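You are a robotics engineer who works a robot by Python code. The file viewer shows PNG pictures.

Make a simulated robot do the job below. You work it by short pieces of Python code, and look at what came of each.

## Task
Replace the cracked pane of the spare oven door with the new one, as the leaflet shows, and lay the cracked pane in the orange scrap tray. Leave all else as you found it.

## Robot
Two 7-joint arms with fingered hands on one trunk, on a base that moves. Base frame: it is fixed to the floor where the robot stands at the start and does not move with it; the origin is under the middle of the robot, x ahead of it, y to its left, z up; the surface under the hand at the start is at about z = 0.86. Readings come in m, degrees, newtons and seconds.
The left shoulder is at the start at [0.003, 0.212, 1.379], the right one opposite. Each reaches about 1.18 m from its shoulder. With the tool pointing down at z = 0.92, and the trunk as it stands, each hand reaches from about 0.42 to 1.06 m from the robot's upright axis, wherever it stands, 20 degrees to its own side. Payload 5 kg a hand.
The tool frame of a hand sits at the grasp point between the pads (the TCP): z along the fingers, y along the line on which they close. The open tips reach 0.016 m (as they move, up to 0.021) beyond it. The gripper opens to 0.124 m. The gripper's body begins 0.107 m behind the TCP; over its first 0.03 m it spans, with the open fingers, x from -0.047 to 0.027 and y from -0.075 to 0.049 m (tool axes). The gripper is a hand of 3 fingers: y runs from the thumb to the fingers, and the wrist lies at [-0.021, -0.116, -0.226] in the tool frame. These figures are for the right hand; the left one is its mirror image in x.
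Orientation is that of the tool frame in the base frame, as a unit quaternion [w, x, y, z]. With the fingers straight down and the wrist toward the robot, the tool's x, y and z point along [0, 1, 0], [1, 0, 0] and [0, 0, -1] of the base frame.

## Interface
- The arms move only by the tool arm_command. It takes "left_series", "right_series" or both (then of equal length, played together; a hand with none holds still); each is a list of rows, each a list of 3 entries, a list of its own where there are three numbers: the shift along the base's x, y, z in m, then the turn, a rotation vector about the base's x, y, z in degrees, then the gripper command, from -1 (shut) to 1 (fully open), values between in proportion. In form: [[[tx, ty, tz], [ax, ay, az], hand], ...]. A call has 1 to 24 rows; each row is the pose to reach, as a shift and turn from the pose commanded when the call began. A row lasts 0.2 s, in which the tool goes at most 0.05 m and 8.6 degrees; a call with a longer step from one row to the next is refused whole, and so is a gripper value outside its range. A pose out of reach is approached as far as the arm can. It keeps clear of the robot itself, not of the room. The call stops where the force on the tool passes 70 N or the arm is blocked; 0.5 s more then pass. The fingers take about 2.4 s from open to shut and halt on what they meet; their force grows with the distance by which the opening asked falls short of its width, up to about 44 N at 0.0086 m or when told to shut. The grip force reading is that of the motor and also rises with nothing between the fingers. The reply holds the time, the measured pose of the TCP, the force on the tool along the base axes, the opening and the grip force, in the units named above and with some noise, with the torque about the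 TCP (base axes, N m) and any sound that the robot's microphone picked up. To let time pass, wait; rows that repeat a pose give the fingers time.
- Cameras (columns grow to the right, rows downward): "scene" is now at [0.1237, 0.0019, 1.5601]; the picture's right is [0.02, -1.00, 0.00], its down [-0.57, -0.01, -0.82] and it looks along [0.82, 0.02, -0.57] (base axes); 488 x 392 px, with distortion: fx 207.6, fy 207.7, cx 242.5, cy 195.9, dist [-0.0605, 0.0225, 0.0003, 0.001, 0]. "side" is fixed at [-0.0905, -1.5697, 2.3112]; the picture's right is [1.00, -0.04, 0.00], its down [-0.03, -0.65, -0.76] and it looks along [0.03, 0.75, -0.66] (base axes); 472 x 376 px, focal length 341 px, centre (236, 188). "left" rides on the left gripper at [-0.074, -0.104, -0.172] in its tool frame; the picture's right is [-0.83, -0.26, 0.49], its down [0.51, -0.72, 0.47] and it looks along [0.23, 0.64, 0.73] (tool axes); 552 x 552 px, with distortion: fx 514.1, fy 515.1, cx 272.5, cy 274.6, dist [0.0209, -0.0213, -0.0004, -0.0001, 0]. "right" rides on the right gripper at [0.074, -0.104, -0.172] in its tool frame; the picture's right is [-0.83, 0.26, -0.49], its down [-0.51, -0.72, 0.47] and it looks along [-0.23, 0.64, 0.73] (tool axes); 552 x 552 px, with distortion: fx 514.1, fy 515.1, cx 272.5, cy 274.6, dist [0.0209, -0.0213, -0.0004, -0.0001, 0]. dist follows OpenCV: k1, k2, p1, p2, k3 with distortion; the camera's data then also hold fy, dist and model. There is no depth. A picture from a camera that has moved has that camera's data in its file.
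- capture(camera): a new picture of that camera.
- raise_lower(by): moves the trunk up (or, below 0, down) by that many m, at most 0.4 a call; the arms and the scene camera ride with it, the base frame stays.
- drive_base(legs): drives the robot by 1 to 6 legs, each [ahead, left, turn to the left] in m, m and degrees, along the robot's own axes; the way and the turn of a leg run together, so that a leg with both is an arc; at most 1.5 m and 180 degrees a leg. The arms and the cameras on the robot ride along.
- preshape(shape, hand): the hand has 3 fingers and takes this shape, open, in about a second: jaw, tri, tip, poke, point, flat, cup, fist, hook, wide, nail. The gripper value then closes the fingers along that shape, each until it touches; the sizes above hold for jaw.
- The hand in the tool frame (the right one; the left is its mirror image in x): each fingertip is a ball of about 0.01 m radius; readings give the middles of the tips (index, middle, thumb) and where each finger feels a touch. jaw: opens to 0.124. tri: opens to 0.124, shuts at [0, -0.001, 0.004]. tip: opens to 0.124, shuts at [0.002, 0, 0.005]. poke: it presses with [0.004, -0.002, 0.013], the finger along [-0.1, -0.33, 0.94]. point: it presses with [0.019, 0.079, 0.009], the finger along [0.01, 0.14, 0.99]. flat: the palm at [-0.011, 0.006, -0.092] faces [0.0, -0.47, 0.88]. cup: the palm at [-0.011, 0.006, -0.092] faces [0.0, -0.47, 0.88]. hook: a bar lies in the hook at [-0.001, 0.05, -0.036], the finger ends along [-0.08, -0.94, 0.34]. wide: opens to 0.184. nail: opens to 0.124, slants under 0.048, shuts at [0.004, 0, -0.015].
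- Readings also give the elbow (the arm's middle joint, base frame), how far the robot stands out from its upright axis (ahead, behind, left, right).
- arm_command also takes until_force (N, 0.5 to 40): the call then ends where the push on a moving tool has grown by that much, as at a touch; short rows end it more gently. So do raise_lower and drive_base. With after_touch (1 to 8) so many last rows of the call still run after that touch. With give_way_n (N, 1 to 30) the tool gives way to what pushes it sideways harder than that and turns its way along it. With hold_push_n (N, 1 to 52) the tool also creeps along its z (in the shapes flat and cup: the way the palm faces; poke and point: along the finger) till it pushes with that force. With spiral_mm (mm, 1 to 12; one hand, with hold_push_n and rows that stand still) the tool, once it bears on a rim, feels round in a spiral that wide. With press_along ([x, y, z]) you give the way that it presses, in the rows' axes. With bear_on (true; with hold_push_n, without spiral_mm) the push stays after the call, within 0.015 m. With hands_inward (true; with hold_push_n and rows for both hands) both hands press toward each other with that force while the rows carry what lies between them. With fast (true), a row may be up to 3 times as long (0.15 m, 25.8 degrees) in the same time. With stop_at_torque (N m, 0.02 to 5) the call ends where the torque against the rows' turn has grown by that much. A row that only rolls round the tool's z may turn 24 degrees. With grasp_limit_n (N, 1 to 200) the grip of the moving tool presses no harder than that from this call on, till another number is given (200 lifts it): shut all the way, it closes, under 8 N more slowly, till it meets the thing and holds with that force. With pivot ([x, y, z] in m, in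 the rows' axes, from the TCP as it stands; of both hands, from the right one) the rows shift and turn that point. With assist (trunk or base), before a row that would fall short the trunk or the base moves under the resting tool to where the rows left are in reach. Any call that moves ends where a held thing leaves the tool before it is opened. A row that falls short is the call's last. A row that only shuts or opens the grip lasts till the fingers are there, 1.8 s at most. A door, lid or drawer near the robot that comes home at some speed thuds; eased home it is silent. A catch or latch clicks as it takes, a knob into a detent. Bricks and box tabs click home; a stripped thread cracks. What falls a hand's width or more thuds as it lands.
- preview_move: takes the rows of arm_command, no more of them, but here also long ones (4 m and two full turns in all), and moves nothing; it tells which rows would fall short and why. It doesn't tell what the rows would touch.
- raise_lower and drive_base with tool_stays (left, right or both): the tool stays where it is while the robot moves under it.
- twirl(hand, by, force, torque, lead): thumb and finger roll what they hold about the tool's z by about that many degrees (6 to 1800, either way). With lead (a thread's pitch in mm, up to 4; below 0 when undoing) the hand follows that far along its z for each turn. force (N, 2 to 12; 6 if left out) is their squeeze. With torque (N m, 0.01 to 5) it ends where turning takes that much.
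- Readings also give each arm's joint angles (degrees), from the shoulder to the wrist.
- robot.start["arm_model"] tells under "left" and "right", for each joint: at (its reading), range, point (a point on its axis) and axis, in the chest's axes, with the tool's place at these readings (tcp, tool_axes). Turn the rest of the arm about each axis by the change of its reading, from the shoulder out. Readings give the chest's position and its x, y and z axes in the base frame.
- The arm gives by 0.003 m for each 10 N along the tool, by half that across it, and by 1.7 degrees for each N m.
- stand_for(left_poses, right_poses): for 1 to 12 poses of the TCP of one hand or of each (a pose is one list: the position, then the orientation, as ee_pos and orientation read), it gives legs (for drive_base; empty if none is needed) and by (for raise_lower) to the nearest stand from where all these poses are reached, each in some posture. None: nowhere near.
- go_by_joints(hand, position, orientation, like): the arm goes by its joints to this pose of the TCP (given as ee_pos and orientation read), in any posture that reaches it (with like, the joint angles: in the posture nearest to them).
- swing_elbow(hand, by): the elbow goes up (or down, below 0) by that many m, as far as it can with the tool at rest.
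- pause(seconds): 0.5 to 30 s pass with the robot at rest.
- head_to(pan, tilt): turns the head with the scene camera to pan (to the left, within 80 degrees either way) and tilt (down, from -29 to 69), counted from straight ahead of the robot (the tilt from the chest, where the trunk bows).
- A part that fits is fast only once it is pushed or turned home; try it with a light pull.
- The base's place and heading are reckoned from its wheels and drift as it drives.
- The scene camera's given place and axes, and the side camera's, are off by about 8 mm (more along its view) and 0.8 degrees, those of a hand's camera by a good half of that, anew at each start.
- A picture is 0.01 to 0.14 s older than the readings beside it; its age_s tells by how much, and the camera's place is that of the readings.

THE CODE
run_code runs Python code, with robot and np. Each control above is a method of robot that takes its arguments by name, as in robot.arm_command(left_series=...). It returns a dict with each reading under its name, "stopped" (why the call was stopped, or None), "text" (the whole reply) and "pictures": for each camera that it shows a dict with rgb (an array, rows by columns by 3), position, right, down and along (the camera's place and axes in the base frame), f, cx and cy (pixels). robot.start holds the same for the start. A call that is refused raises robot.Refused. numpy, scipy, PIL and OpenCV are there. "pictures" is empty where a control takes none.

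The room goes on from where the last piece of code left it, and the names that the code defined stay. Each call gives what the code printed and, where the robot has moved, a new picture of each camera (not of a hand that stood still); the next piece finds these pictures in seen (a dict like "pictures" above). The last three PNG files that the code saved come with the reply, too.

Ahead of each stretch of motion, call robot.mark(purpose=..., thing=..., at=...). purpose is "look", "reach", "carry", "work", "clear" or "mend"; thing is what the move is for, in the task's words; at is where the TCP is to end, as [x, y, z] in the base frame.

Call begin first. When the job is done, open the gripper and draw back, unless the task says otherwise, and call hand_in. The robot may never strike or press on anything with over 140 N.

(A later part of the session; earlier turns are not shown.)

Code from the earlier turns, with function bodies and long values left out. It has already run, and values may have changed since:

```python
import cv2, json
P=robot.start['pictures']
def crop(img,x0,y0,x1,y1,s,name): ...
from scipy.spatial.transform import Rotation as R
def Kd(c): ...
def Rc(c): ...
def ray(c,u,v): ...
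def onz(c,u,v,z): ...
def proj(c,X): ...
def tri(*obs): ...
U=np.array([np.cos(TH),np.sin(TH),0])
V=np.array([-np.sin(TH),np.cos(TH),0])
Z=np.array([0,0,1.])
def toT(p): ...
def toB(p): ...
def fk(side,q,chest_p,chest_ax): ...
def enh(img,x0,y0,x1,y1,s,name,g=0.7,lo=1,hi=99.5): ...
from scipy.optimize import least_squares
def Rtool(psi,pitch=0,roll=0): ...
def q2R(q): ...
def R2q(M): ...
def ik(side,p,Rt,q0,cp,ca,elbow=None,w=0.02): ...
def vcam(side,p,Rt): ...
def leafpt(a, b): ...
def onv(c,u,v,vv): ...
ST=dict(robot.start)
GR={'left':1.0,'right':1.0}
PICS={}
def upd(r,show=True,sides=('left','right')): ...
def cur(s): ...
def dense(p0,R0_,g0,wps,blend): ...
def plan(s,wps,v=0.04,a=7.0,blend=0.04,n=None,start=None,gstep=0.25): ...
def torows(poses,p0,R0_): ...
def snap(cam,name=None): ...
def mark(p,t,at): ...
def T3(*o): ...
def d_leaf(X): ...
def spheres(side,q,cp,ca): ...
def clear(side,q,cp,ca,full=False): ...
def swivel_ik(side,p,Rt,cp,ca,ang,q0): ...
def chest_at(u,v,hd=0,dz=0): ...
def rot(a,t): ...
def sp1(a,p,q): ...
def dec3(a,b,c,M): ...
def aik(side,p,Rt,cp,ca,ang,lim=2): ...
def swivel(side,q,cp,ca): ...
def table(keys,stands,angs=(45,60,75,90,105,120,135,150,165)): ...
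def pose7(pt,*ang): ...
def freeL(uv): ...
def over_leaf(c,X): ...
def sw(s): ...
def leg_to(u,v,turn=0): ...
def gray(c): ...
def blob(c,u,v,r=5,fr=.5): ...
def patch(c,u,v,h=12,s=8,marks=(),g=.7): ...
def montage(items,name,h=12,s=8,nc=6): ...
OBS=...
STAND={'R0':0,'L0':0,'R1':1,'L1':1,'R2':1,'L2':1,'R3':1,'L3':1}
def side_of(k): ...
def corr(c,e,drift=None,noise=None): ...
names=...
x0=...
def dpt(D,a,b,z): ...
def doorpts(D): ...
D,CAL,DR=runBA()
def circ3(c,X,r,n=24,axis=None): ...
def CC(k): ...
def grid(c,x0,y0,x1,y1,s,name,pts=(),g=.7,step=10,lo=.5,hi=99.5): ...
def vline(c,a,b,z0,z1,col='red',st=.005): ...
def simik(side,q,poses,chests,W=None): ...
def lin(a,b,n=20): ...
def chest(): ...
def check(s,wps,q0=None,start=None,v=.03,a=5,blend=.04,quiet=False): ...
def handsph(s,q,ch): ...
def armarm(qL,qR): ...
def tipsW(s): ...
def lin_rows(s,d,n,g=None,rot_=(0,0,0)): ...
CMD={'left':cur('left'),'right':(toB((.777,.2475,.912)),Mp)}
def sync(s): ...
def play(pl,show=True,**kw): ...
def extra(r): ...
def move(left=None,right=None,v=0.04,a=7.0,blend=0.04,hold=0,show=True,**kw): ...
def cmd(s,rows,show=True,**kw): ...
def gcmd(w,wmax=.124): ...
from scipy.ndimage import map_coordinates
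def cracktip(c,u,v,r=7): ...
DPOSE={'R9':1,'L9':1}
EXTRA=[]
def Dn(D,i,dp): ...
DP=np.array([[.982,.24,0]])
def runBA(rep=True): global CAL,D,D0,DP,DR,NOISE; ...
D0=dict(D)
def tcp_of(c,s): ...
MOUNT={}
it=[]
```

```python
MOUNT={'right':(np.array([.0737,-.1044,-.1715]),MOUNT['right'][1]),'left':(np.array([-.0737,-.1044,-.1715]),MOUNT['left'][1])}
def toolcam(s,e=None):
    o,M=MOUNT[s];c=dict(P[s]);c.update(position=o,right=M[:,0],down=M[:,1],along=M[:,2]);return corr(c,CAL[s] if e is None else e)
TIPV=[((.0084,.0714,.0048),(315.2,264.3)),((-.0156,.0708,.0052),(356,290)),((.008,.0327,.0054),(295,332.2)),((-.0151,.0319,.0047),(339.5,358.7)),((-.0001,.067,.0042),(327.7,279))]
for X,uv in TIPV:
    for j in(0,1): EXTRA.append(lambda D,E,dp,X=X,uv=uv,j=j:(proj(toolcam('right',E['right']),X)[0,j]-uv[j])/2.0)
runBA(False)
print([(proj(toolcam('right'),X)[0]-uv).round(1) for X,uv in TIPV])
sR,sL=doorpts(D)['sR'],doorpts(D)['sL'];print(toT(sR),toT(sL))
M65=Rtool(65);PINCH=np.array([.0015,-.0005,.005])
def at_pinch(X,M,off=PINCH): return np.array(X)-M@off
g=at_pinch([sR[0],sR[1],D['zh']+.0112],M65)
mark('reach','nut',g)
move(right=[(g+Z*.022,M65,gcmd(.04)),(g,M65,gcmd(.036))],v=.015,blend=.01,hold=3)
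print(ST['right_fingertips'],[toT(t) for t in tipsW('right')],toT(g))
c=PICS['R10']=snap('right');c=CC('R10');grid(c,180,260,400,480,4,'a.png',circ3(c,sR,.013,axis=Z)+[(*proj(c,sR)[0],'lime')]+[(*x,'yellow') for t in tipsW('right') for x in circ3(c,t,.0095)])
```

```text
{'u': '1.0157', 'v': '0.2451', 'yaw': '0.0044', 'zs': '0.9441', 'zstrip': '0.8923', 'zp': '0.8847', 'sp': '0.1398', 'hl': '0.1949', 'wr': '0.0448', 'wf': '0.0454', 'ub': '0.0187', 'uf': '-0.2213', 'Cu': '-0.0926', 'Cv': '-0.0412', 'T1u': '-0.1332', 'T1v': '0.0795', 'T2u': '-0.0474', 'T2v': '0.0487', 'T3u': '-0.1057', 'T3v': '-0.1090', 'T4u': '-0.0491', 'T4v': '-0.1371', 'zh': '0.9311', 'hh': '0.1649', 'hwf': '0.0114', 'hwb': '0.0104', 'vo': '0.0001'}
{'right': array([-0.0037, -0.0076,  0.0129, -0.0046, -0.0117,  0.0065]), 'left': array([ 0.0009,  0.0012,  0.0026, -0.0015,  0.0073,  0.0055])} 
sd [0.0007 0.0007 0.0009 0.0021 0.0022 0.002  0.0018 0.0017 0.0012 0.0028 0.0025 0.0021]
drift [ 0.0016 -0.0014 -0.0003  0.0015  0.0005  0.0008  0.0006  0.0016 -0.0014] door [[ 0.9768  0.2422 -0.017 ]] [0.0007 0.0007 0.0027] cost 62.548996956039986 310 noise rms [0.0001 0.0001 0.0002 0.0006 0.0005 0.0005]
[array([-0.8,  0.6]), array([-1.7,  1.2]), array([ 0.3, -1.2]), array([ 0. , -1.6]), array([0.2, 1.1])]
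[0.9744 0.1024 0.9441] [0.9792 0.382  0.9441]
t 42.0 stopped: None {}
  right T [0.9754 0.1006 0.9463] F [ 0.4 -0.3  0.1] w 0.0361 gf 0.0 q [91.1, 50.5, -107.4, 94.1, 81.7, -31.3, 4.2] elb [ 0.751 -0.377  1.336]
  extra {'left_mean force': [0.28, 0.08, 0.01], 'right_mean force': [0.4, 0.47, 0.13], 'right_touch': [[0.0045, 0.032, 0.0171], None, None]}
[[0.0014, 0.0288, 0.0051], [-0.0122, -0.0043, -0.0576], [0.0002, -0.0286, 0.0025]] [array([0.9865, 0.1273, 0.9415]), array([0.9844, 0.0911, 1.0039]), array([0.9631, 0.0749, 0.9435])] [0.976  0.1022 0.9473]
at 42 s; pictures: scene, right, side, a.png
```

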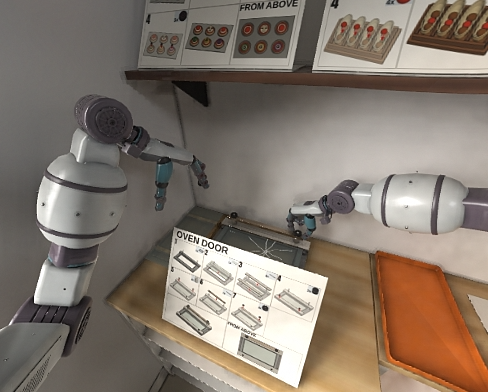

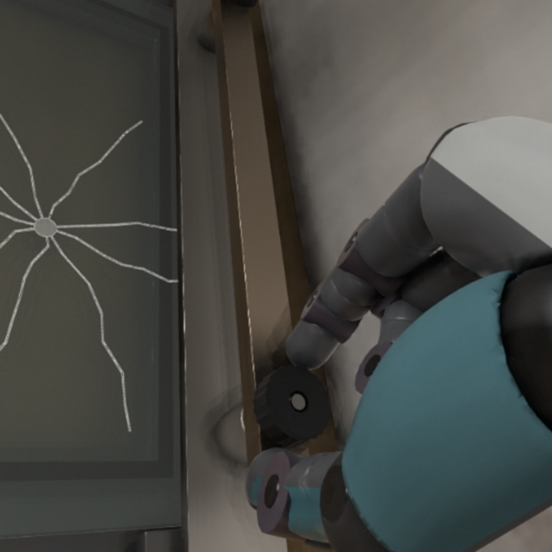

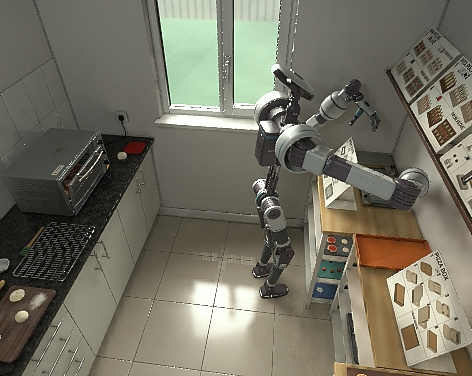

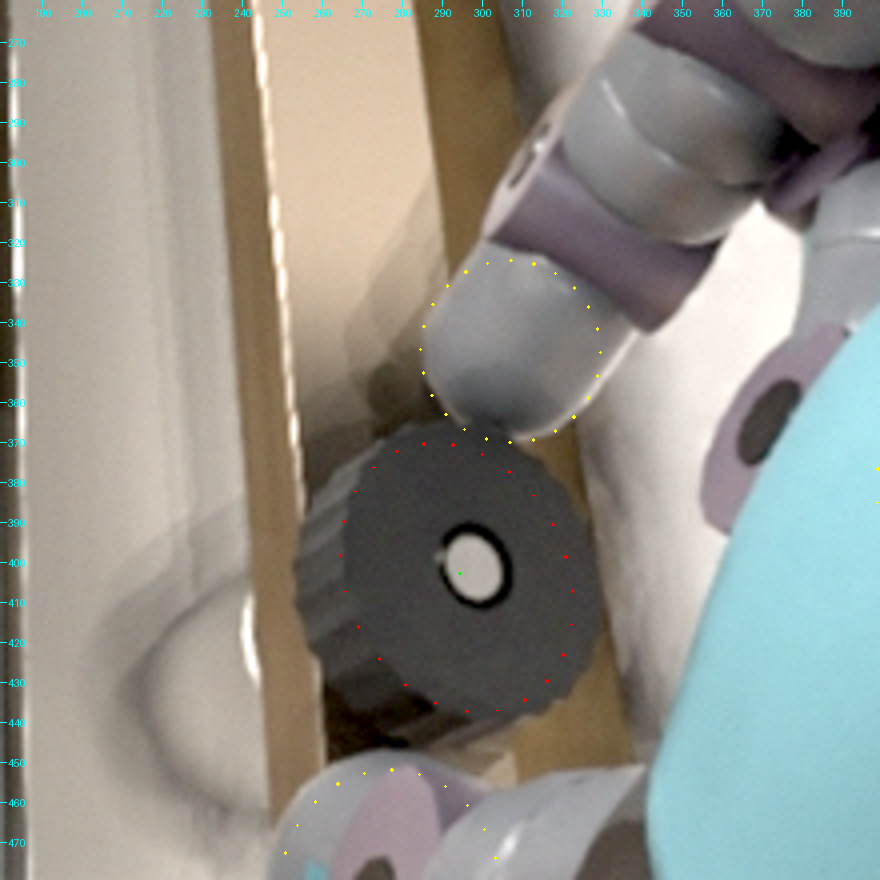

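```python
c=PICS['R10']
OBS['R10']=dict(sR=blob(c,298.5,401,r=12),C=(45.2,227.3),T2=cracktip(c,142,121),T4=cracktip(c,129.5,431));DPOSE['R10']=1
montage([('R10 '+n,c,*uv,[(*proj(CC('R10'),doorpts(D)[n])[0],'lime')]) for n,uv in OBS['R10'].items()],'a.png',h=14,s=8,nc=4)
runBA()
print(NOISE['R10'],NOISE['R9'])
sR,sL=doorpts(D)['sR'],doorpts(D)['sL'];print(toT(sR),toT(sL))
p,M=tcp_of(c,'right');print('stud in tool',M.T@(sR-p),M.T@(onz(CC('R10'),*OBS['R10']['sR'],D['zs'])-p),toT(p),toT(M[:,2]))
```

```text
R0 {'rRb': [0.8, -0.3], 'hRf': [0.7, 1.2]}
L4 {'rRb': [0.0, 0.7]}
L9 {'T1': [0.8, -0.0], 'fLb': [-0.8, 0.3], 'fLf': [-1.1, -0.8]}
{'u': '1.0159', 'v': '0.2452', 'yaw': '0.0037', 'zs': '0.9442', 'zstrip': '0.8923', 'zp': '0.8847', 'sp': '0.1399', 'hl': '0.1950', 'wr': '0.0449', 'wf': '0.0454', 'ub': '0.0189', 'uf': '-0.2214', 'Cu': '-0.0925', 'Cv': '-0.0413', 'T1u': '-0.1332', 'T1v': '0.0796', 'T2u': '-0.0473', 'T2v': '0.0487', 'T3u': '-0.1057', 'T3v': '-0.1091', 'T4u': '-0.0489', 'T4v': '-0.1372', 'zh': '0.9312', 'hh': '0.1651', 'hwf': '0.0114', 'hwb': '0.0105', 'vo': '0.0000'}
{'right': array([-0.0039, -0.0079,  0.0123, -0.0054, -0.011 ,  0.0066]), 'left': array([ 0.0005,  0.0016,  0.0025, -0.0008,  0.0075,  0.0058])} 
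sd [0.0007 0.0006 0.0009 0.002  0.0021 0.002  0.0018 0.0017 0.0011 0.0028 0.0025 0.002 ]
drift [ 0.0016 -0.0014 -0.0004  0.0015  0.0005  0.0008  0.0006  0.0017 -0.0014] door [[ 0.9774  0.2426 -0.0175]] [0.0007 0.0006 0.0026] cost 70.49247152915267 324 noise rms [0.0003 0.0002 0.0002 0.0005 0.0007 0.0004]
[-0.001  -0.0002  0.0002  0.      0.0013 -0.    ] [ 0.0006  0.0004  0.0004  0.0004 -0.0008  0.0008]
[0.975  0.1027 0.9442] [0.9799 0.3824 0.9442]
stud in tool [0.001  0.0006 0.0016] [0.0003 0.0014 0.0016] [0.9756 0.1017 0.9458] [ 0.0053  0.0053 -1.    ]
at 42 s; pictures: a.png
```

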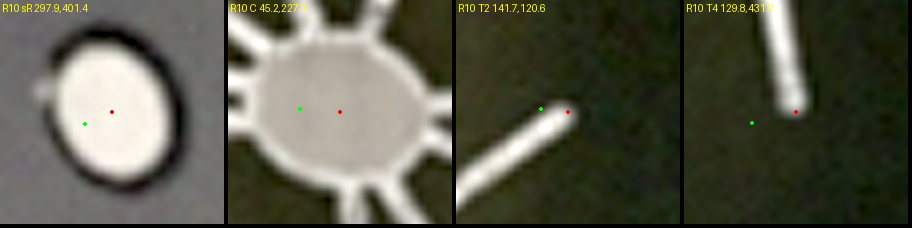

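```python
p,M=tcp_of(PICS['R10'],'right');CMD['right']=(p,M65)
mark('work','nut',p+M65@np.array([0,.0013,-.001]))
cmd('right',[[M65@np.array([0,.0013,-.001]),[0,0,0],GR['right']]],show=False)
r=upd(robot.twirl(hand='right',by=-720),sides=('right',));print(r['text'])
c=PICS['R11']=snap('right');c=CC('R11');grid(c,180,260,400,480,4,'a.png',[(*x,'yellow') for t in tipsW('right') for x in circ3(c,t,.0095)])
```

```text
t 69.1 stopped: None {}
  right T [0.9759 0.1013 0.9479] F [-0.2 -0.3 -0.5] w 0.0255 gf 0.1 q [91.1, 50.4, -107.3, 93.9, 81.9, -31.4, 4.0] elb [ 0.753 -0.376  1.336]
clock: 69.1
left_ee_pos: [0.7842, 0.2736, 1.2122]
left_orientation: [0.0, 0.867, 0.498, 0.0]
left_force: [-0.8, 0.0, -0.5]
left_mean force: [-0.12, -0.06, -0.09]
left_wrist_torque: [0.01, -0.02, -0.01]
left_grip_width: 0.1238
left_gripper_force: 0.0
left_shape: jaw
left_fingertips: [[-0.0089, 0.0711, 0.0039], [0.016, 0.0722, 0.0051], [-0.0008, -0.072, 0.0016]]
left_joint angles: [48.0, 25.8, -10.0, 118.9, 56.0, -110.6, -0.8]
left_elbow: [0.4607, 0.4456, 1.0765]
right_ee_pos: [0.9787, -0.0697, 0.9479]
right_orientation: [0.001, 0.302, 0.953, 0.002]
right_force: [-0.3, -0.3, -0.5]
right_mean force: [1.08, 0.86, 0.1]
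right_wrist_torque: [0.0, 0.02, -0.01]
right_grip_width: 0.0255
right_gripper_force: 0.1
right_shape: tip
right_fingertips: [[0.0102, 0.0248, 0.0057], [-0.0127, -0.0047, -0.0616], [-0.009, -0.0245, 0.0037]]
right_joint angles: [91.1, 50.4, -107.3, 93.9, 81.9, -31.4, 4.0]
right_elbow: [0.6759, -0.5008, 1.3362]
trunk travel left (down, up): [-0.563, 0.0]
robot x, y, heading: [0.2297, -0.0214, 12.0]
stands out: [0.775, 0.26, 0.5, 0.648]
chest position: [0.2175, -0.029, 1.3822]
chest axes: [[0.9715, 0.2061, -0.1169], [-0.2075, 0.9782, 0.0], [0.1143, 0.0243, 0.9931]]
head pan, tilt: [1.1, 34.8]
stops so far: 1
fingers rolled: -476.0
strokes: 12
at 69 s; pictures: scene, right, side, a.png
```

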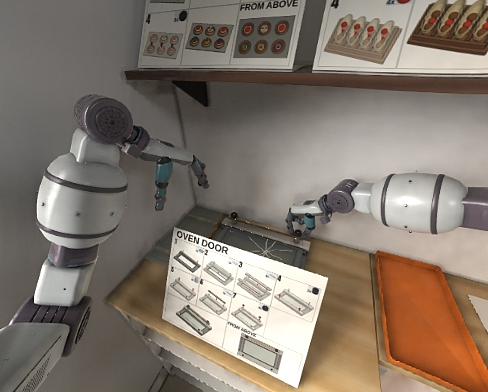

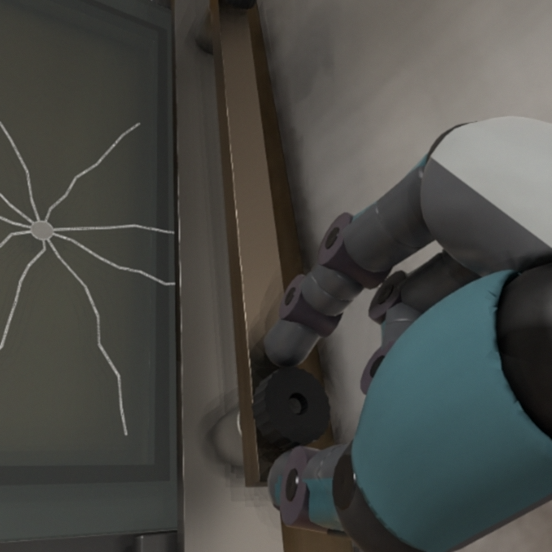

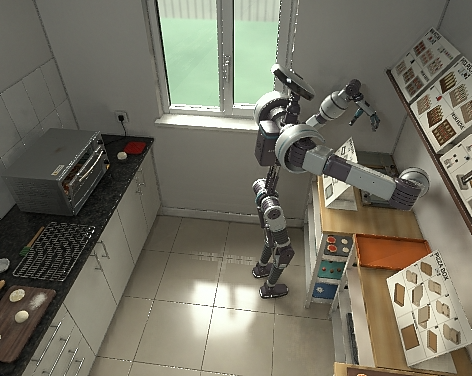

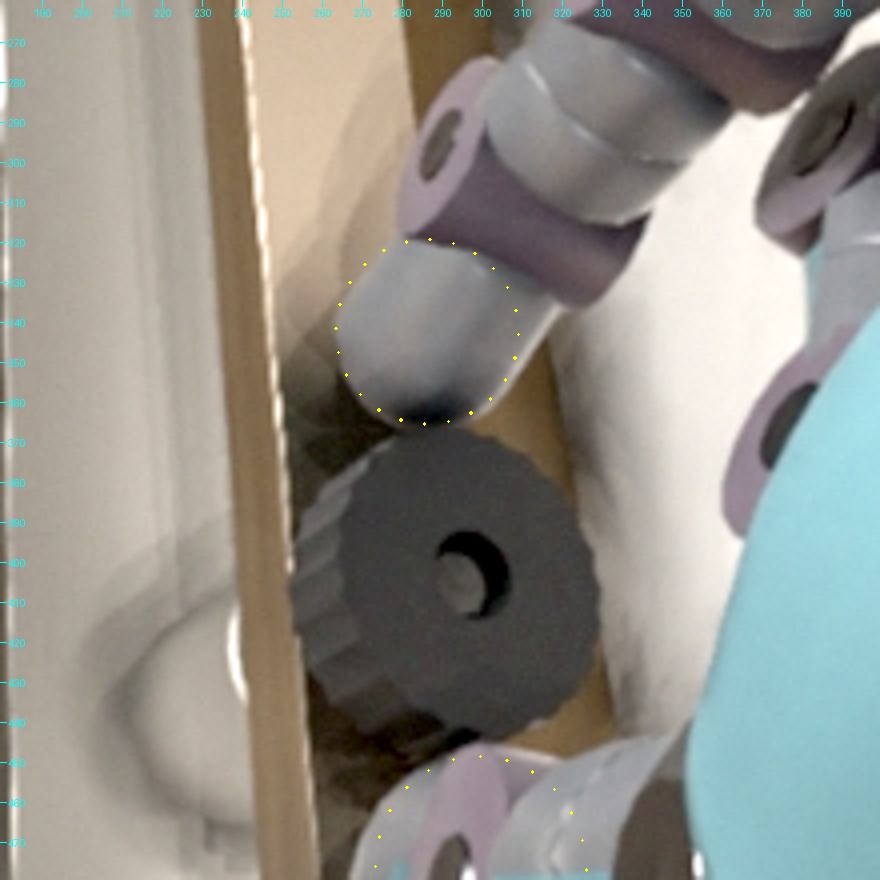

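```python
def refine(k,obs,pts=None,sig=.3,st=.0012,sr=.0012):
    "camera of picture k, shifted so that known points fit"
    pts=pts or doorpts(D);c0=PICS[k];E=CAL[side_of(k)];n=list(obs)
    f=lambda x:np.r_[((proj(corr(c0,E,None,x),[pts[j] for j in n])-np.array([obs[j] for j in n]))/sig).ravel(),x[:3]/st,x[3:]/sr]
    s=least_squares(f,np.zeros(6),x_scale=.001);return corr(c0,E,None,s.x),s.x,np.abs(s.fun[:-6]*sig).max()
def darkblob(c,u,v,r):
    d=dict(c);d['rgb']=255-c['rgb'];return blob(d,u,v,r)
def fitz(c,X,uv):
    s=least_squares(lambda z:proj(c,[X[0],X[1],z[0]])[0]-uv,[X[2]],x_scale=.001);return s.x[0],s.fun
def edgefit(c,X,r,sign,zfree=True,ang=(0,360),w=3,n=48,rfree=True):
    "fit a horizontal circle (centre X, radius r) to edges; sign +1: brighter outside"
    g=gray(c);X=np.array(X,float)
    for it in range(3):
        ts=np.radians(np.linspace(*ang,n,endpoint=False));dirs=np.outer(np.cos(ts),U)+np.outer(np.sin(ts),V)
        a=proj(c,X+r*dirs);b=proj(c,X+(r+.0005)*dirs);nn=(b-a)/np.linalg.norm(b-a,axis=1)[:,None];o=np.arange(-w,w+.01,.1);E=[]
        for p_,n_ in zip(a,nn):
            pr=map_coordinates(g,[p_[1]+n_[1]*o,p_[0]+n_[0]*o],order=3 if False else 1);pr=np.convolve(pr,np.ones(9)/9,'valid');d=np.diff(pr)*sign;i=d.argmax();E.append(p_+n_*(o[i+4]+.05))
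        E=np.array(E);W=np.array([onz(c,*e,X[2]) for e in E])
        s=least_squares(lambda x:(np.linalg.norm(W[:,:2]-x[:2],axis=1)-(x[2] if rfree else r))*1000,[X[0],X[1],r],loss='soft_l1',f_scale=.15,x_scale=.001)
        X[:2]=s.x[:2];r=s.x[2] if rfree else r
    return X,r,float(np.median(np.abs(s.fun))),E
c=PICS['R11'];o11=dict(C=(41.3,230),T2=cracktip(c,139,124),T4=cracktip(c,126,434))
c11,x,e=refine('R11',o11);print(x,e);c10,x,e=refine('R10',OBS['R10']);print(x,e)
it=[]
for c,uv in((c10,(298.3,400.8)),(c11,(297.5,403.3))):
    X,r,e,E=edgefit(c,onz(c,*uv,.945),.004,+1,ang=(-90,100),w=2.5,rfree=True);u=proj(c,X)[0];print(u,r,e,fitz(c,sR,u));it.append(('',c,*u,[tuple(x) for x in E]+[(*proj(c,sR)[0],'lime')]))
    X,r,e,E=edgefit(c,onz(c,*uv,.945),.014,+1,ang=(-70,30),w=3,rfree=False);print(proj(c,X)[0],r,e)
montage(it,'a.png',h=20,s=10,nc=2)
```

```text
[-0.0004  0.0017 -0.      0.0005  0.0002 -0.0002] 0.24737493671260324
[-0.0013 -0.0001  0.0004 -0.0003  0.0007 -0.0004] 0.28644965869690964
[298.5878 400.9444] 0.004149228656474615 0.06607037695445214 (np.float64(0.9446203417076814), array([0.1305, 0.2311]))
[301.4298 400.6909] 0.014 0.33430730024191446
[297.9767 403.2389] 0.004254552450698752 0.06651824919176207 (np.float64(0.9467671464248969), array([0.2554, 0.4569]))
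[299.9867 404.465 ] 0.014 0.1517397278565213
at 69 s; pictures: a.png
```

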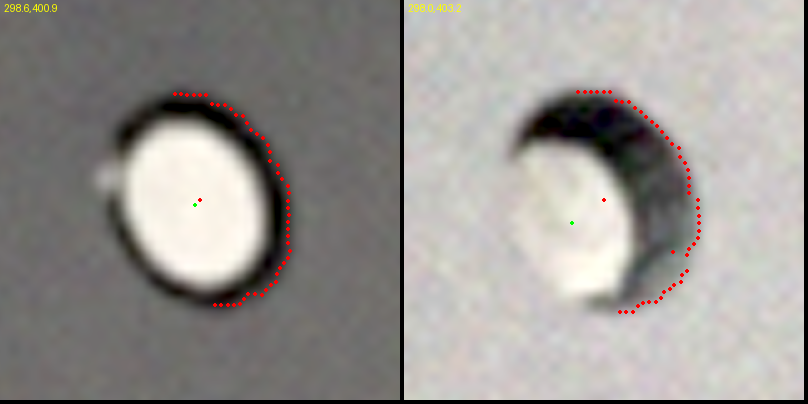

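```python
def tw(s,**kw):
    r=upd(robot.twirl(hand=s,**kw),sides=(s,));extra(r);print('  tips',r[s+'_fingertips']);return r
mark('work','nut',cur('right')[0]+Z*.005)
r=tw('right',by=-1800,lead=-1.4)
c=PICS['R12']=snap('right');c=CC('R12');grid(c,180,260,400,480,4,'a.png',[(*x,'yellow') for t in tipsW('right') for x in circ3(c,t,.0095)])
```

```text
t 74.4 stopped: the arm was blocked (hand on something outside); the commanded pose is now the measured one {}
  right T [0.9754 0.1039 0.949 ] F [ 4.5 -0.1 -0.5] w 0.0231 gf 9.3 q [82.3, 45.7, -92.6, 79.2, 115.8, -53.0, -62.8] elb [ 0.76  -0.343  1.286]
  extra {'right_touch': [[0.0019, 0.014, 0.0045], None, [0.0001, -0.0144, 0.0022]], 'the right wrist leant on something, up to 24 N': '', 'fingers rolled': -31.0, 'strokes': 1}
  tips [[0.0018, 0.0209, 0.0053], [-0.0117, -0.0036, -0.0714], [-0.0005, -0.0232, 0.0039]]
at 74 s; pictures: scene, right, side, a.png
```

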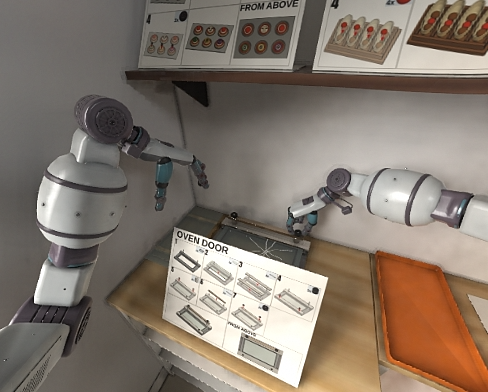

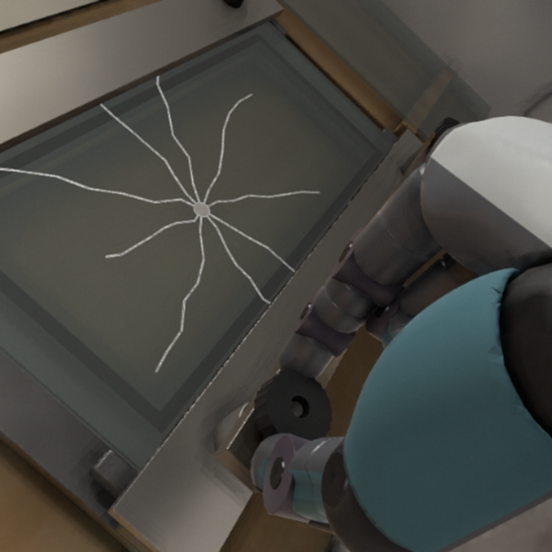

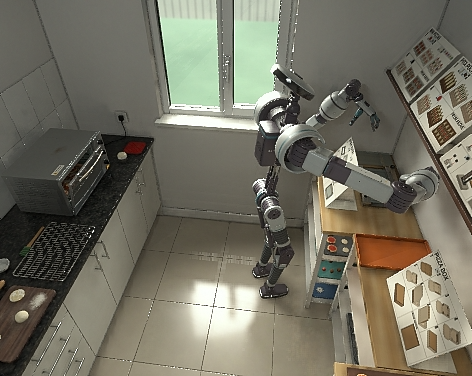

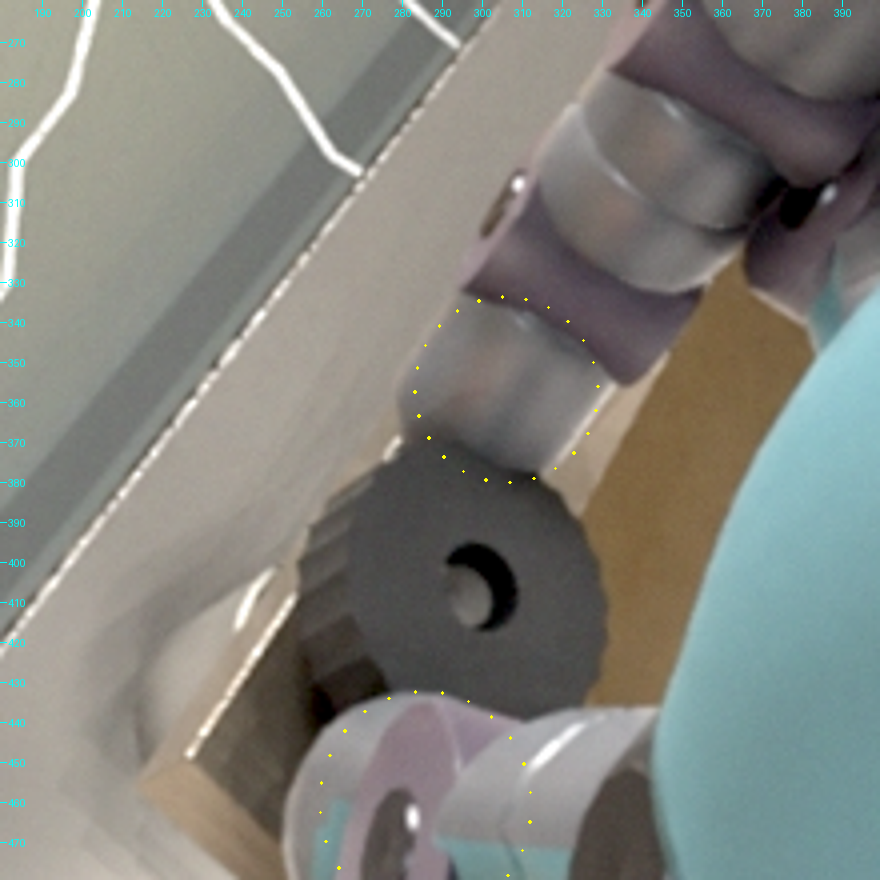

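```python
print(ST['text'][:900])
def psi_of(M): y=toT(M[:,1]);return np.degrees(np.arctan2(y[1],y[0]))
p,M=cur('right');print(psi_of(M),toT(M[:,2]))
t,T,pts,axs=fk('right',ST['right_joint angles'],*chest());print('wrist',toT(pts[5]),'axis6',toT(axs[5]),'cam',toT(p+M@MOUNT['right'][0]))
c=PICS['R12'];o12=dict(C=(201.3,209.3),T1=cracktip(c,252,94.5),T2=cracktip(c,319.5,192),T3=cracktip(c,106,256.5),T4=cracktip(c,156.5,372))
c12,x,e=refine('R12',o12);print(x,e)
l=PICS['L12']=snap('left');print(blob(l,275.5,295.7),OBS['L9']['sL'],cracktip(l,412.5,348.5),OBS['L9']['T1'],cracktip(l,492.5,167),OBS['L9']['T4'])
grid(snap('scene'),280,140,420,260,7,'a.png');grid(snap('side'),380,140,460,230,9,'b.png')
```

```text
clock: 74.4
left_ee_pos: [0.7837, 0.2743, 1.2129]
left_orientation: [0.0, 0.867, 0.498, 0.0]
left_force: [0.4, -0.1, -0.5]
left_wrist_torque: [-0.02, 0.0, 0.02]
left_grip_width: 0.1238
left_gripper_force: 0.2
left_shape: jaw
left_fingertips: [[-0.0089, 0.0711, 0.0039], [0.016, 0.0722, 0.0051], [-0.0008, -0.072, 0.0016]]
left_joint angles: [47.9, 25.8, -10.0, 118.8, 56.0, -110.6, -0.9]
left_elbow: [0.4582, 0.4461, 1.0791]
right_ee_pos: [0.9786, -0.067, 0.949]
right_orientation: [0.006, -0.035, 0.999, 0.003]
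right_force: [4.4, -0.9, -0.5]
right_wrist_torque: [0.01, 0.03, -0.02]
right_grip_width: 0.0231
right_gripper_force: 9.3
right_shape: tip
right_fingertips: [[0.0018, 0.0209, 0.0053], [-0.0117, -0.0036, -0.0714], [-0.0005, -0.0232, 0.0039]]
right_touch: [[0.0019, 0.014, 0.0045], -, [0.0001, -0.0144, 0.0022]]
right_joint angles: [82.3, 45.7, -92.6, 79.2, 115.8, -53.0, -62.8]
right_elbow:
104.01502864514498 [ 0.0105  0.0084 -0.9999]
wrist [ 1.023  -0.0065  1.1747] axis6 [ 0.6217 -0.5736 -0.5333] cam [ 0.9273 -0.0166  1.119 ]
[-0.0003  0.0014  0.0005  0.0014  0.0004  0.0003] 0.3474724722266842
(275.605066344994, 295.51942098914355) (275.8283224375707, 295.6921446556862) (412.0398768220066, 348.28368820209835) (412.4050996109314, 348.7891848120203) (492.54206107745114, 166.33234537000405) (492.74725431031413, 167.10919911227504)
at 74 s; pictures: a.png, b.png
```

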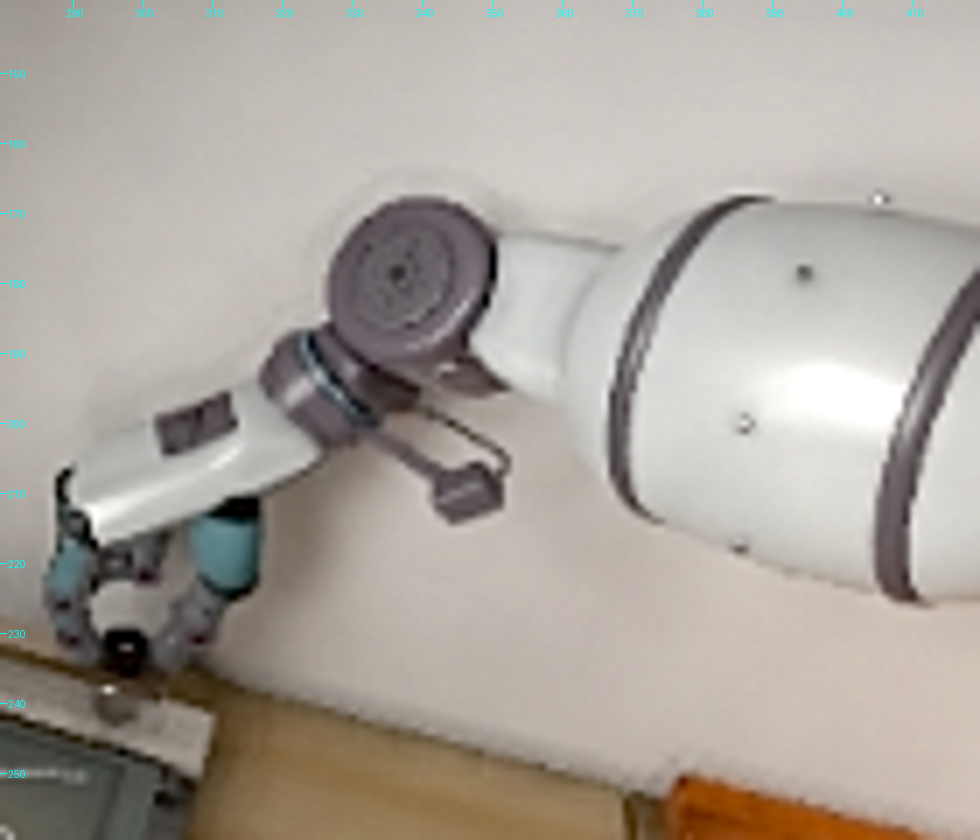

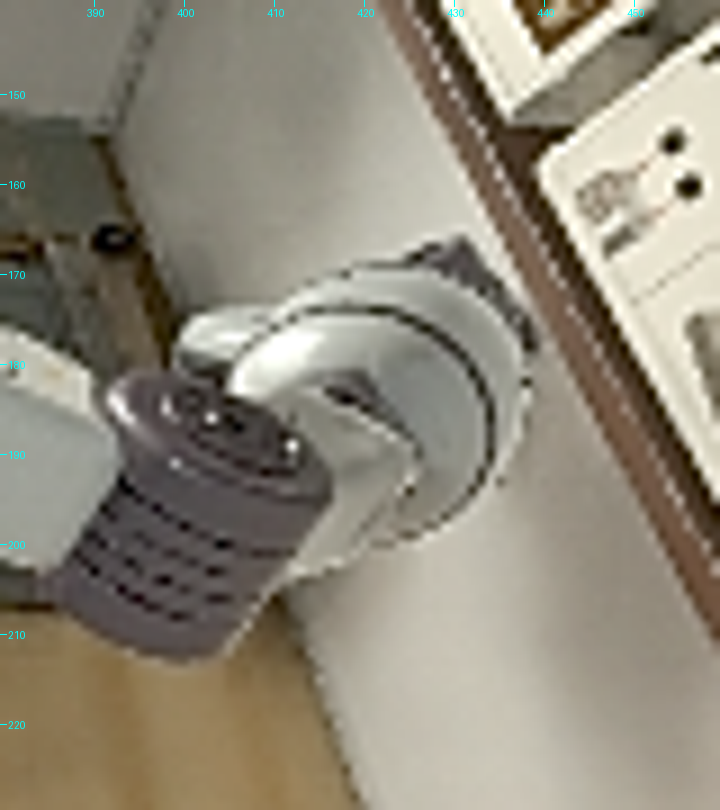

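```python
def truepose(cr,s='right'):
    t=toolcam(s);Rt=Rc(cr)@Rc(t).T;return np.array(cr['position'])-Rt@t['position'],Rt
pt,Mt=truepose(c12);print(toT(pt),Mt.T@(sR-pt))
CMD['right']=(pt,cur('right')[1]);GR['right']=gcmd(.024)
PINCH=np.array([.0008,0,.0045])
g=at_pinch([sR[0],sR[1],.9435],M65)
mark('mend','nut',g)
cmd('right',[[[0,0,0],[0,0,0],gcmd(.035)]]*2,show=False)
move(right=[(g,M65)],a=10)
def doorobs(k,feats=('C','T1','T2','T3','T4')):
    c=CC(k);pts=doorpts(D);o={}
    for n in feats:
        uv=proj(c,pts[n])[0]
        if not(14<uv[0]<(330 if k[0]=='R' else 537) and 14<uv[1]<537): continue
        if n=='C':
            g=gray(c);yy,xx=np.mgrid[0:552,0:552];m=(xx-uv[0])**2+(yy-uv[1])**2<22**2
            b=((g>(np.median(g[m])+np.percentile(g[m],93))/2)&m).astype(np.uint8);b=cv2.morphologyEx(b,cv2.MORPH_OPEN,np.ones((5,5),np.uint8))
            if b.sum()>10:o[n]=(xx[b>0].mean(),yy[b>0].mean())
        else:
            sh=np.array(o['C'])-proj(c,pts['C'])[0] if 'C' in o else 0
            o[n]=cracktip(c,*(uv+sh))
    return o
def nutlook(k,stud,zguess,save='a.png'):
    PICS[k]=snap('right');o=doorobs(k);cr,x,e=refine(k,o);pt,Mt=truepose(cr)
    X,r,e2,E=edgefit(cr,[stud[0],stud[1],zguess],.0042,+1,ang=(-90,100),w=4,rfree=False);z,res=fitz(cr,stud,proj(cr,X)[0])
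    print(k,list(o),'err %.2f'%e,'true tcp',toT(pt),'stud in tool',(Mt.T@(stud-pt))[:2],'nut top %.4f'%z,res.round(1),'%.2f'%e2)
    grid(cr,220,330,380,480,5,save,[tuple(x) for x in E]+[(*proj(cr,stud)[0],'lime')]);return cr,z
mark('work','nut',g)
r=tw('right',by=-720);cr,zn=nutlook('R13',sR,.9495)
```

```text
[0.9743 0.1038 0.9476] [-0.0003 -0.0012  0.0034]
t 77.6 stopped: None {}
  right T [0.9789 0.1017 0.9506] F [-0.   0.6  0. ] w 0.0347 gf 0.1 q [90.4, 50.3, -105.8, 93.3, 83.3, -32.7, 2.3] elb [ 0.753 -0.377  1.332]
t 104.2 stopped: it turns too hard, or the strokes slip, at about 0.18 N m {}
  right T [0.979  0.1017 0.9506] F [-0.2  0.6  0. ] w 0.0243 gf 0.1 q [90.4, 50.3, -105.8, 93.2, 83.4, -32.7, 2.1] elb [ 0.753 -0.377  1.332]
  extra {'left_mean force': [-0.16, -0.01, -0.1], 'right_mean force': [1.11, 0.62, -0.06], 'fingers rolled': -476.0, 'strokes': 12}
  tips [[0.0103, 0.0237, 0.0062], [-0.0119, -0.0025, -0.062], [-0.0101, -0.0255, 0.0043]]
R13 ['C', 'T2', 'T4'] err 0.15 true tcp [0.9781 0.1025 0.9482] stud in tool [ 0.0029 -0.0011] nut top 0.9482 [0.2 0.4] 0.10
at 104 s; pictures: scene, right, side, a.png
```

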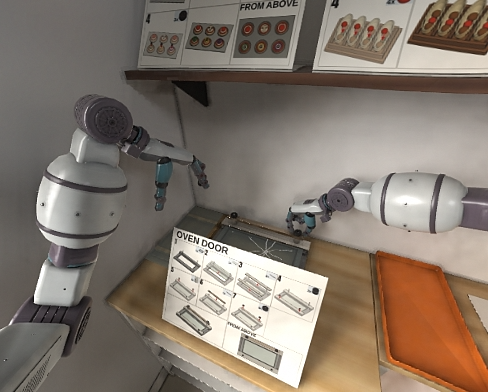

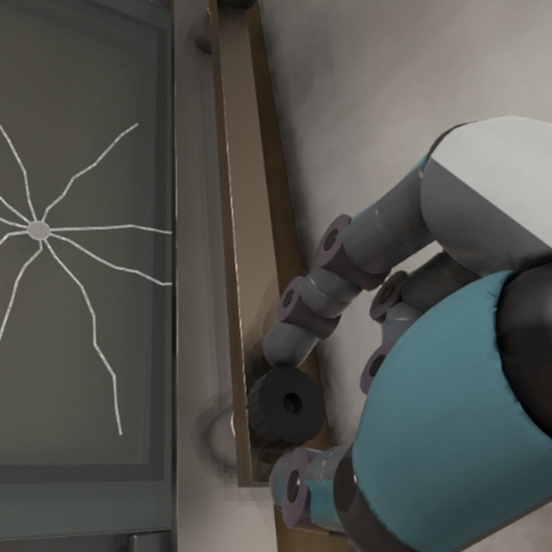

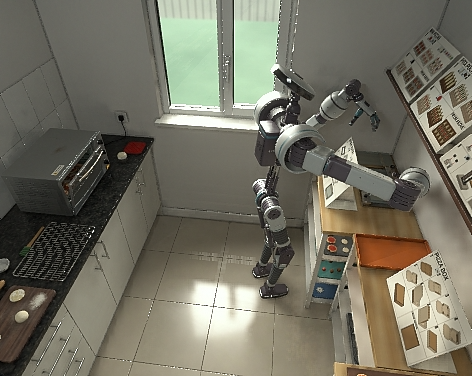

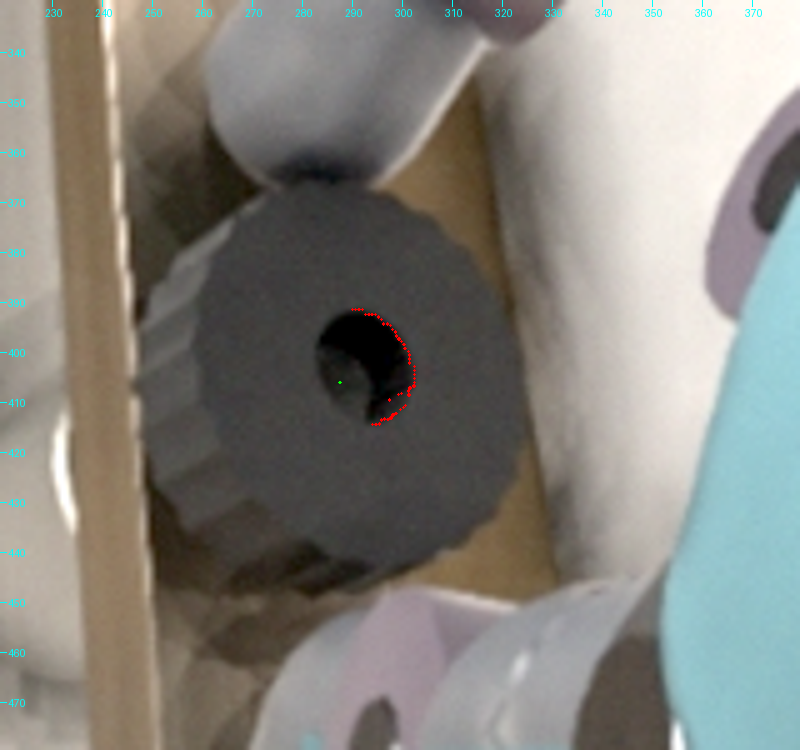

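```python
def recentre(cr,X,zball,M,s='right',show=False):
    pt,Mt=truepose(cr,s);want=np.array([X[0],X[1],zball])-Mt@PINCH;d=want-pt
    if np.linalg.norm(d)>.0006: cmd(s,[[d,[0,0,0],GR[s]]],show=show)
    return d
GR['right']=gcmd(ST['right_grip_width']+.003)
for i in range(2):
    mark('work','nut',cur('right')[0]+Z*.0015)
    print('shift',toT(recentre(cr,sR,zn-.0037,M65)))
    r=tw('right',by=-720);GR['right']=gcmd(ST['right_grip_width']+.003);z0=zn;cr,zn=nutlook('R14_%d'%i,sR,zn+.0016)
    if zn-z0<.0008: break
```

```text
shift [-0.0024 -0.0002  0.0007]
t 111.9 stopped: it turns too hard, or the strokes slip, at about 0.17 N m {}
  right T [0.9773 0.1011 0.9511] F [-0.5 -0.3 -0.4] w 0.0266 gf 0.0 q [90.5, 50.6, -105.8, 93.7, 83.1, -32.8, 2.4] elb [ 0.753 -0.377  1.332]
  extra {'left_mean force': [0.01, 0.12, -0.11], 'right_mean force': [0.28, 0.41, -0.09], 'fingers rolled': -68.0, 'strokes': 2}
  tips [[0.0092, 0.0251, 0.0046], [-0.0118, -0.004, -0.061], [-0.0087, -0.0238, 0.0037]]
R14_0 ['C', 'T2', 'T4'] err 0.28 true tcp [0.9761 0.1019 0.9493] stud in tool [0.0014 0.0003] nut top 0.9478 [0.6 1.1] 0.14
at 112 s; pictures: scene, side, a.png
```

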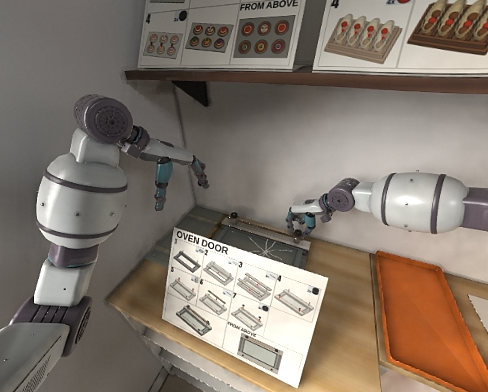

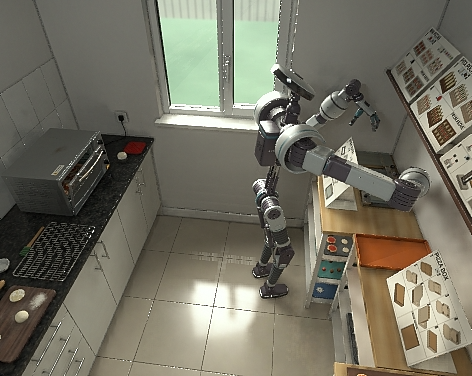

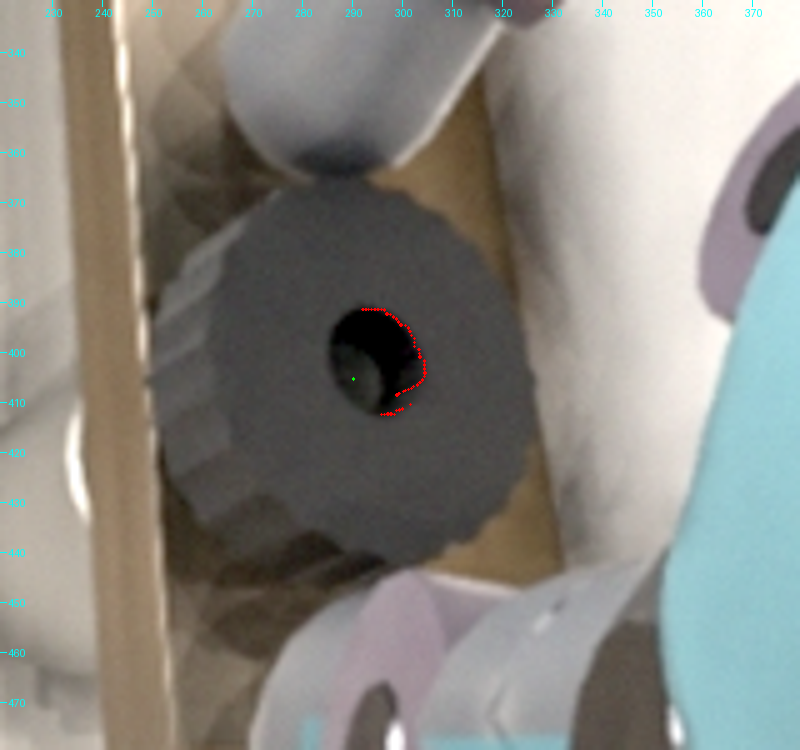

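```python
mark('work','nut',cur('right')[0]+Z*.004)
r=cmd('right',[[[0,0,0],[0,0,0],-1]]*3,grasp_limit_n=10);print(r['right_fingertips'])
r=cmd('right',lin_rows('right',Z*.004,4),until_force=4)
cr,z1=nutlook('R15',sR,zn+.002)
```

```text
t 113.7 stopped: None {}
  right T [0.9773 0.1011 0.9508] F [-0.5 -0.2  0.1] w 0.0243 gf 9.8 q [90.4, 50.6, -105.8, 93.7, 83.1, -32.7, 2.3] elb [ 0.751 -0.379  1.333]
  extra {'left_mean force': [0.09, 0.03, -0.11], 'right_mean force': [-0.06, -0.08, -0.1], 'right_touch': [[0.0008, 0.0155, 0.0048], None, [0.0017, -0.0134, 0.0031]]}
[[0.0019, 0.0234, 0.0044], [-0.0114, -0.0045, -0.0692], [-0.0003, -0.0205, 0.0028]]
t 115.0 stopped: stopped in row 4 (right hand): the force on the tool changed by as much as was asked; the commanded pose now lies on the row's line, as far along as the tool got {}
  right T [0.9763 0.1016 0.9507] F [ 0.7 -1.1 -0.4] w 0.0236 gf 10.0 q [90.4, 50.6, -105.6, 93.8, 82.9, -32.9, 2.6] elb [ 0.755 -0.378  1.334]
  extra {'right_touch': [[0.0013, 0.0159, 0.0051], None, [0.0011, -0.0128, 0.0041]]}
R15 ['C', 'T2', 'T4'] err 0.12 true tcp [0.9753 0.1021 0.9509] stud in tool [0.0005 0.0004] nut top 0.9491 [1.1 2. ] 0.12
at 115 s; pictures: scene, right, side, a.png
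```

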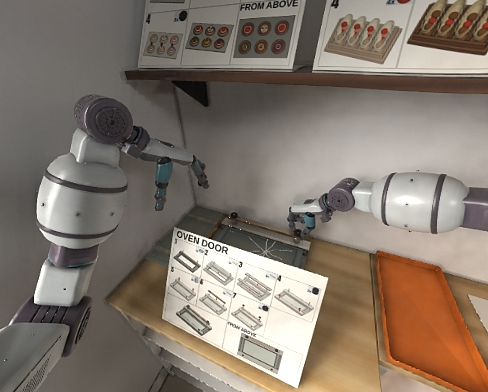

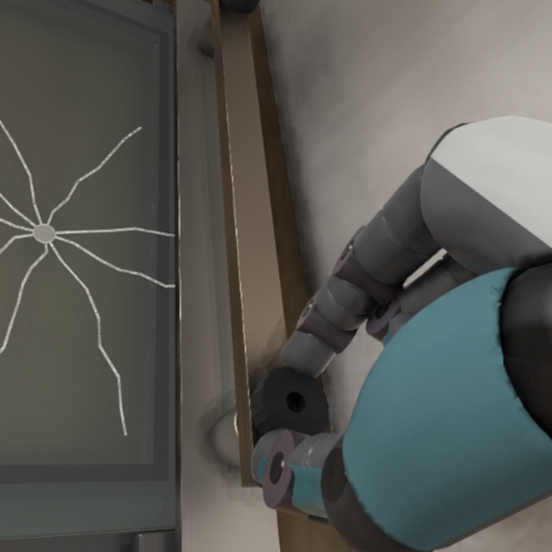

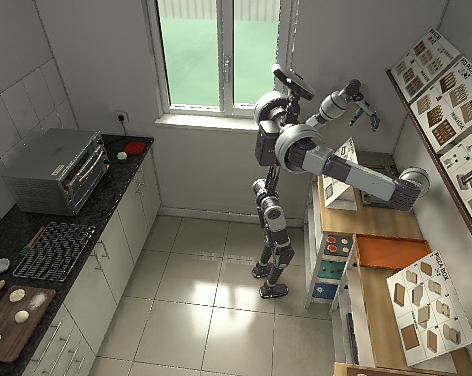

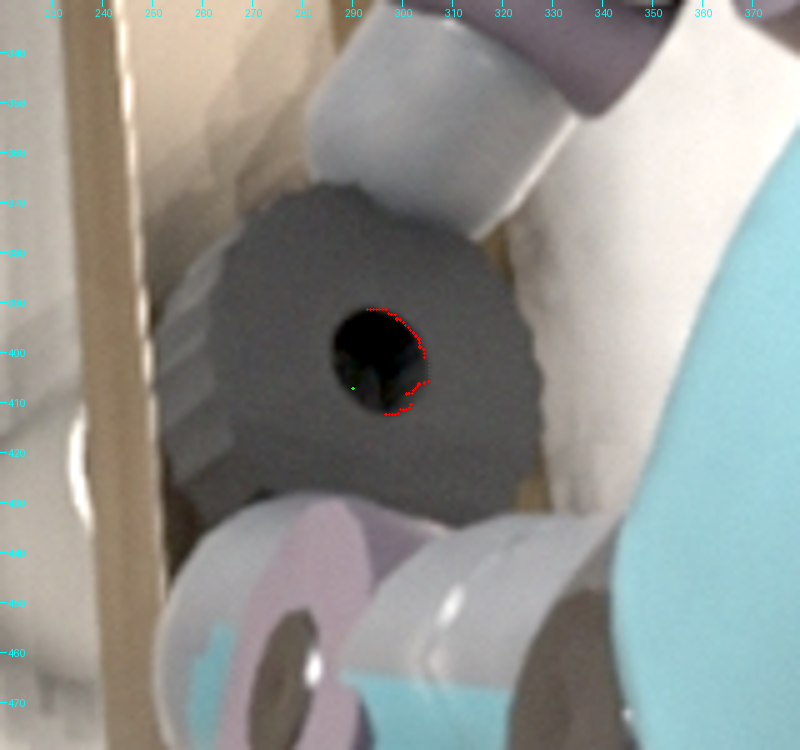

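```python
r=cmd('right',lin_rows('right',Z*.006,6),until_force=8)
cr,z1=nutlook('R16',sR,z1+.003)
l=snap('left');grid(l,400,60,520,180,7,'b.png')
```

```text
t 116.6 stopped: None {}
  right T [0.9771 0.1024 0.9558] F [-0.6  0.6 -1. ] w 0.0236 gf 10.0 q [90.7, 50.7, -105.4, 94.1, 83.0, -33.3, 2.6] elb [ 0.753 -0.381  1.335]
  extra {'right_touch': [[0.001, 0.0156, 0.0054], None, [0.0012, -0.0123, 0.0046]]}
R16 ['C', 'T2', 'T4'] err 0.29 true tcp [0.9754 0.1024 0.9551] stud in tool [0.0005 0.0001] nut top 0.9537 [1.5 2.7] 0.10
at 117 s; pictures: scene, right, side, a.png, b.png
```

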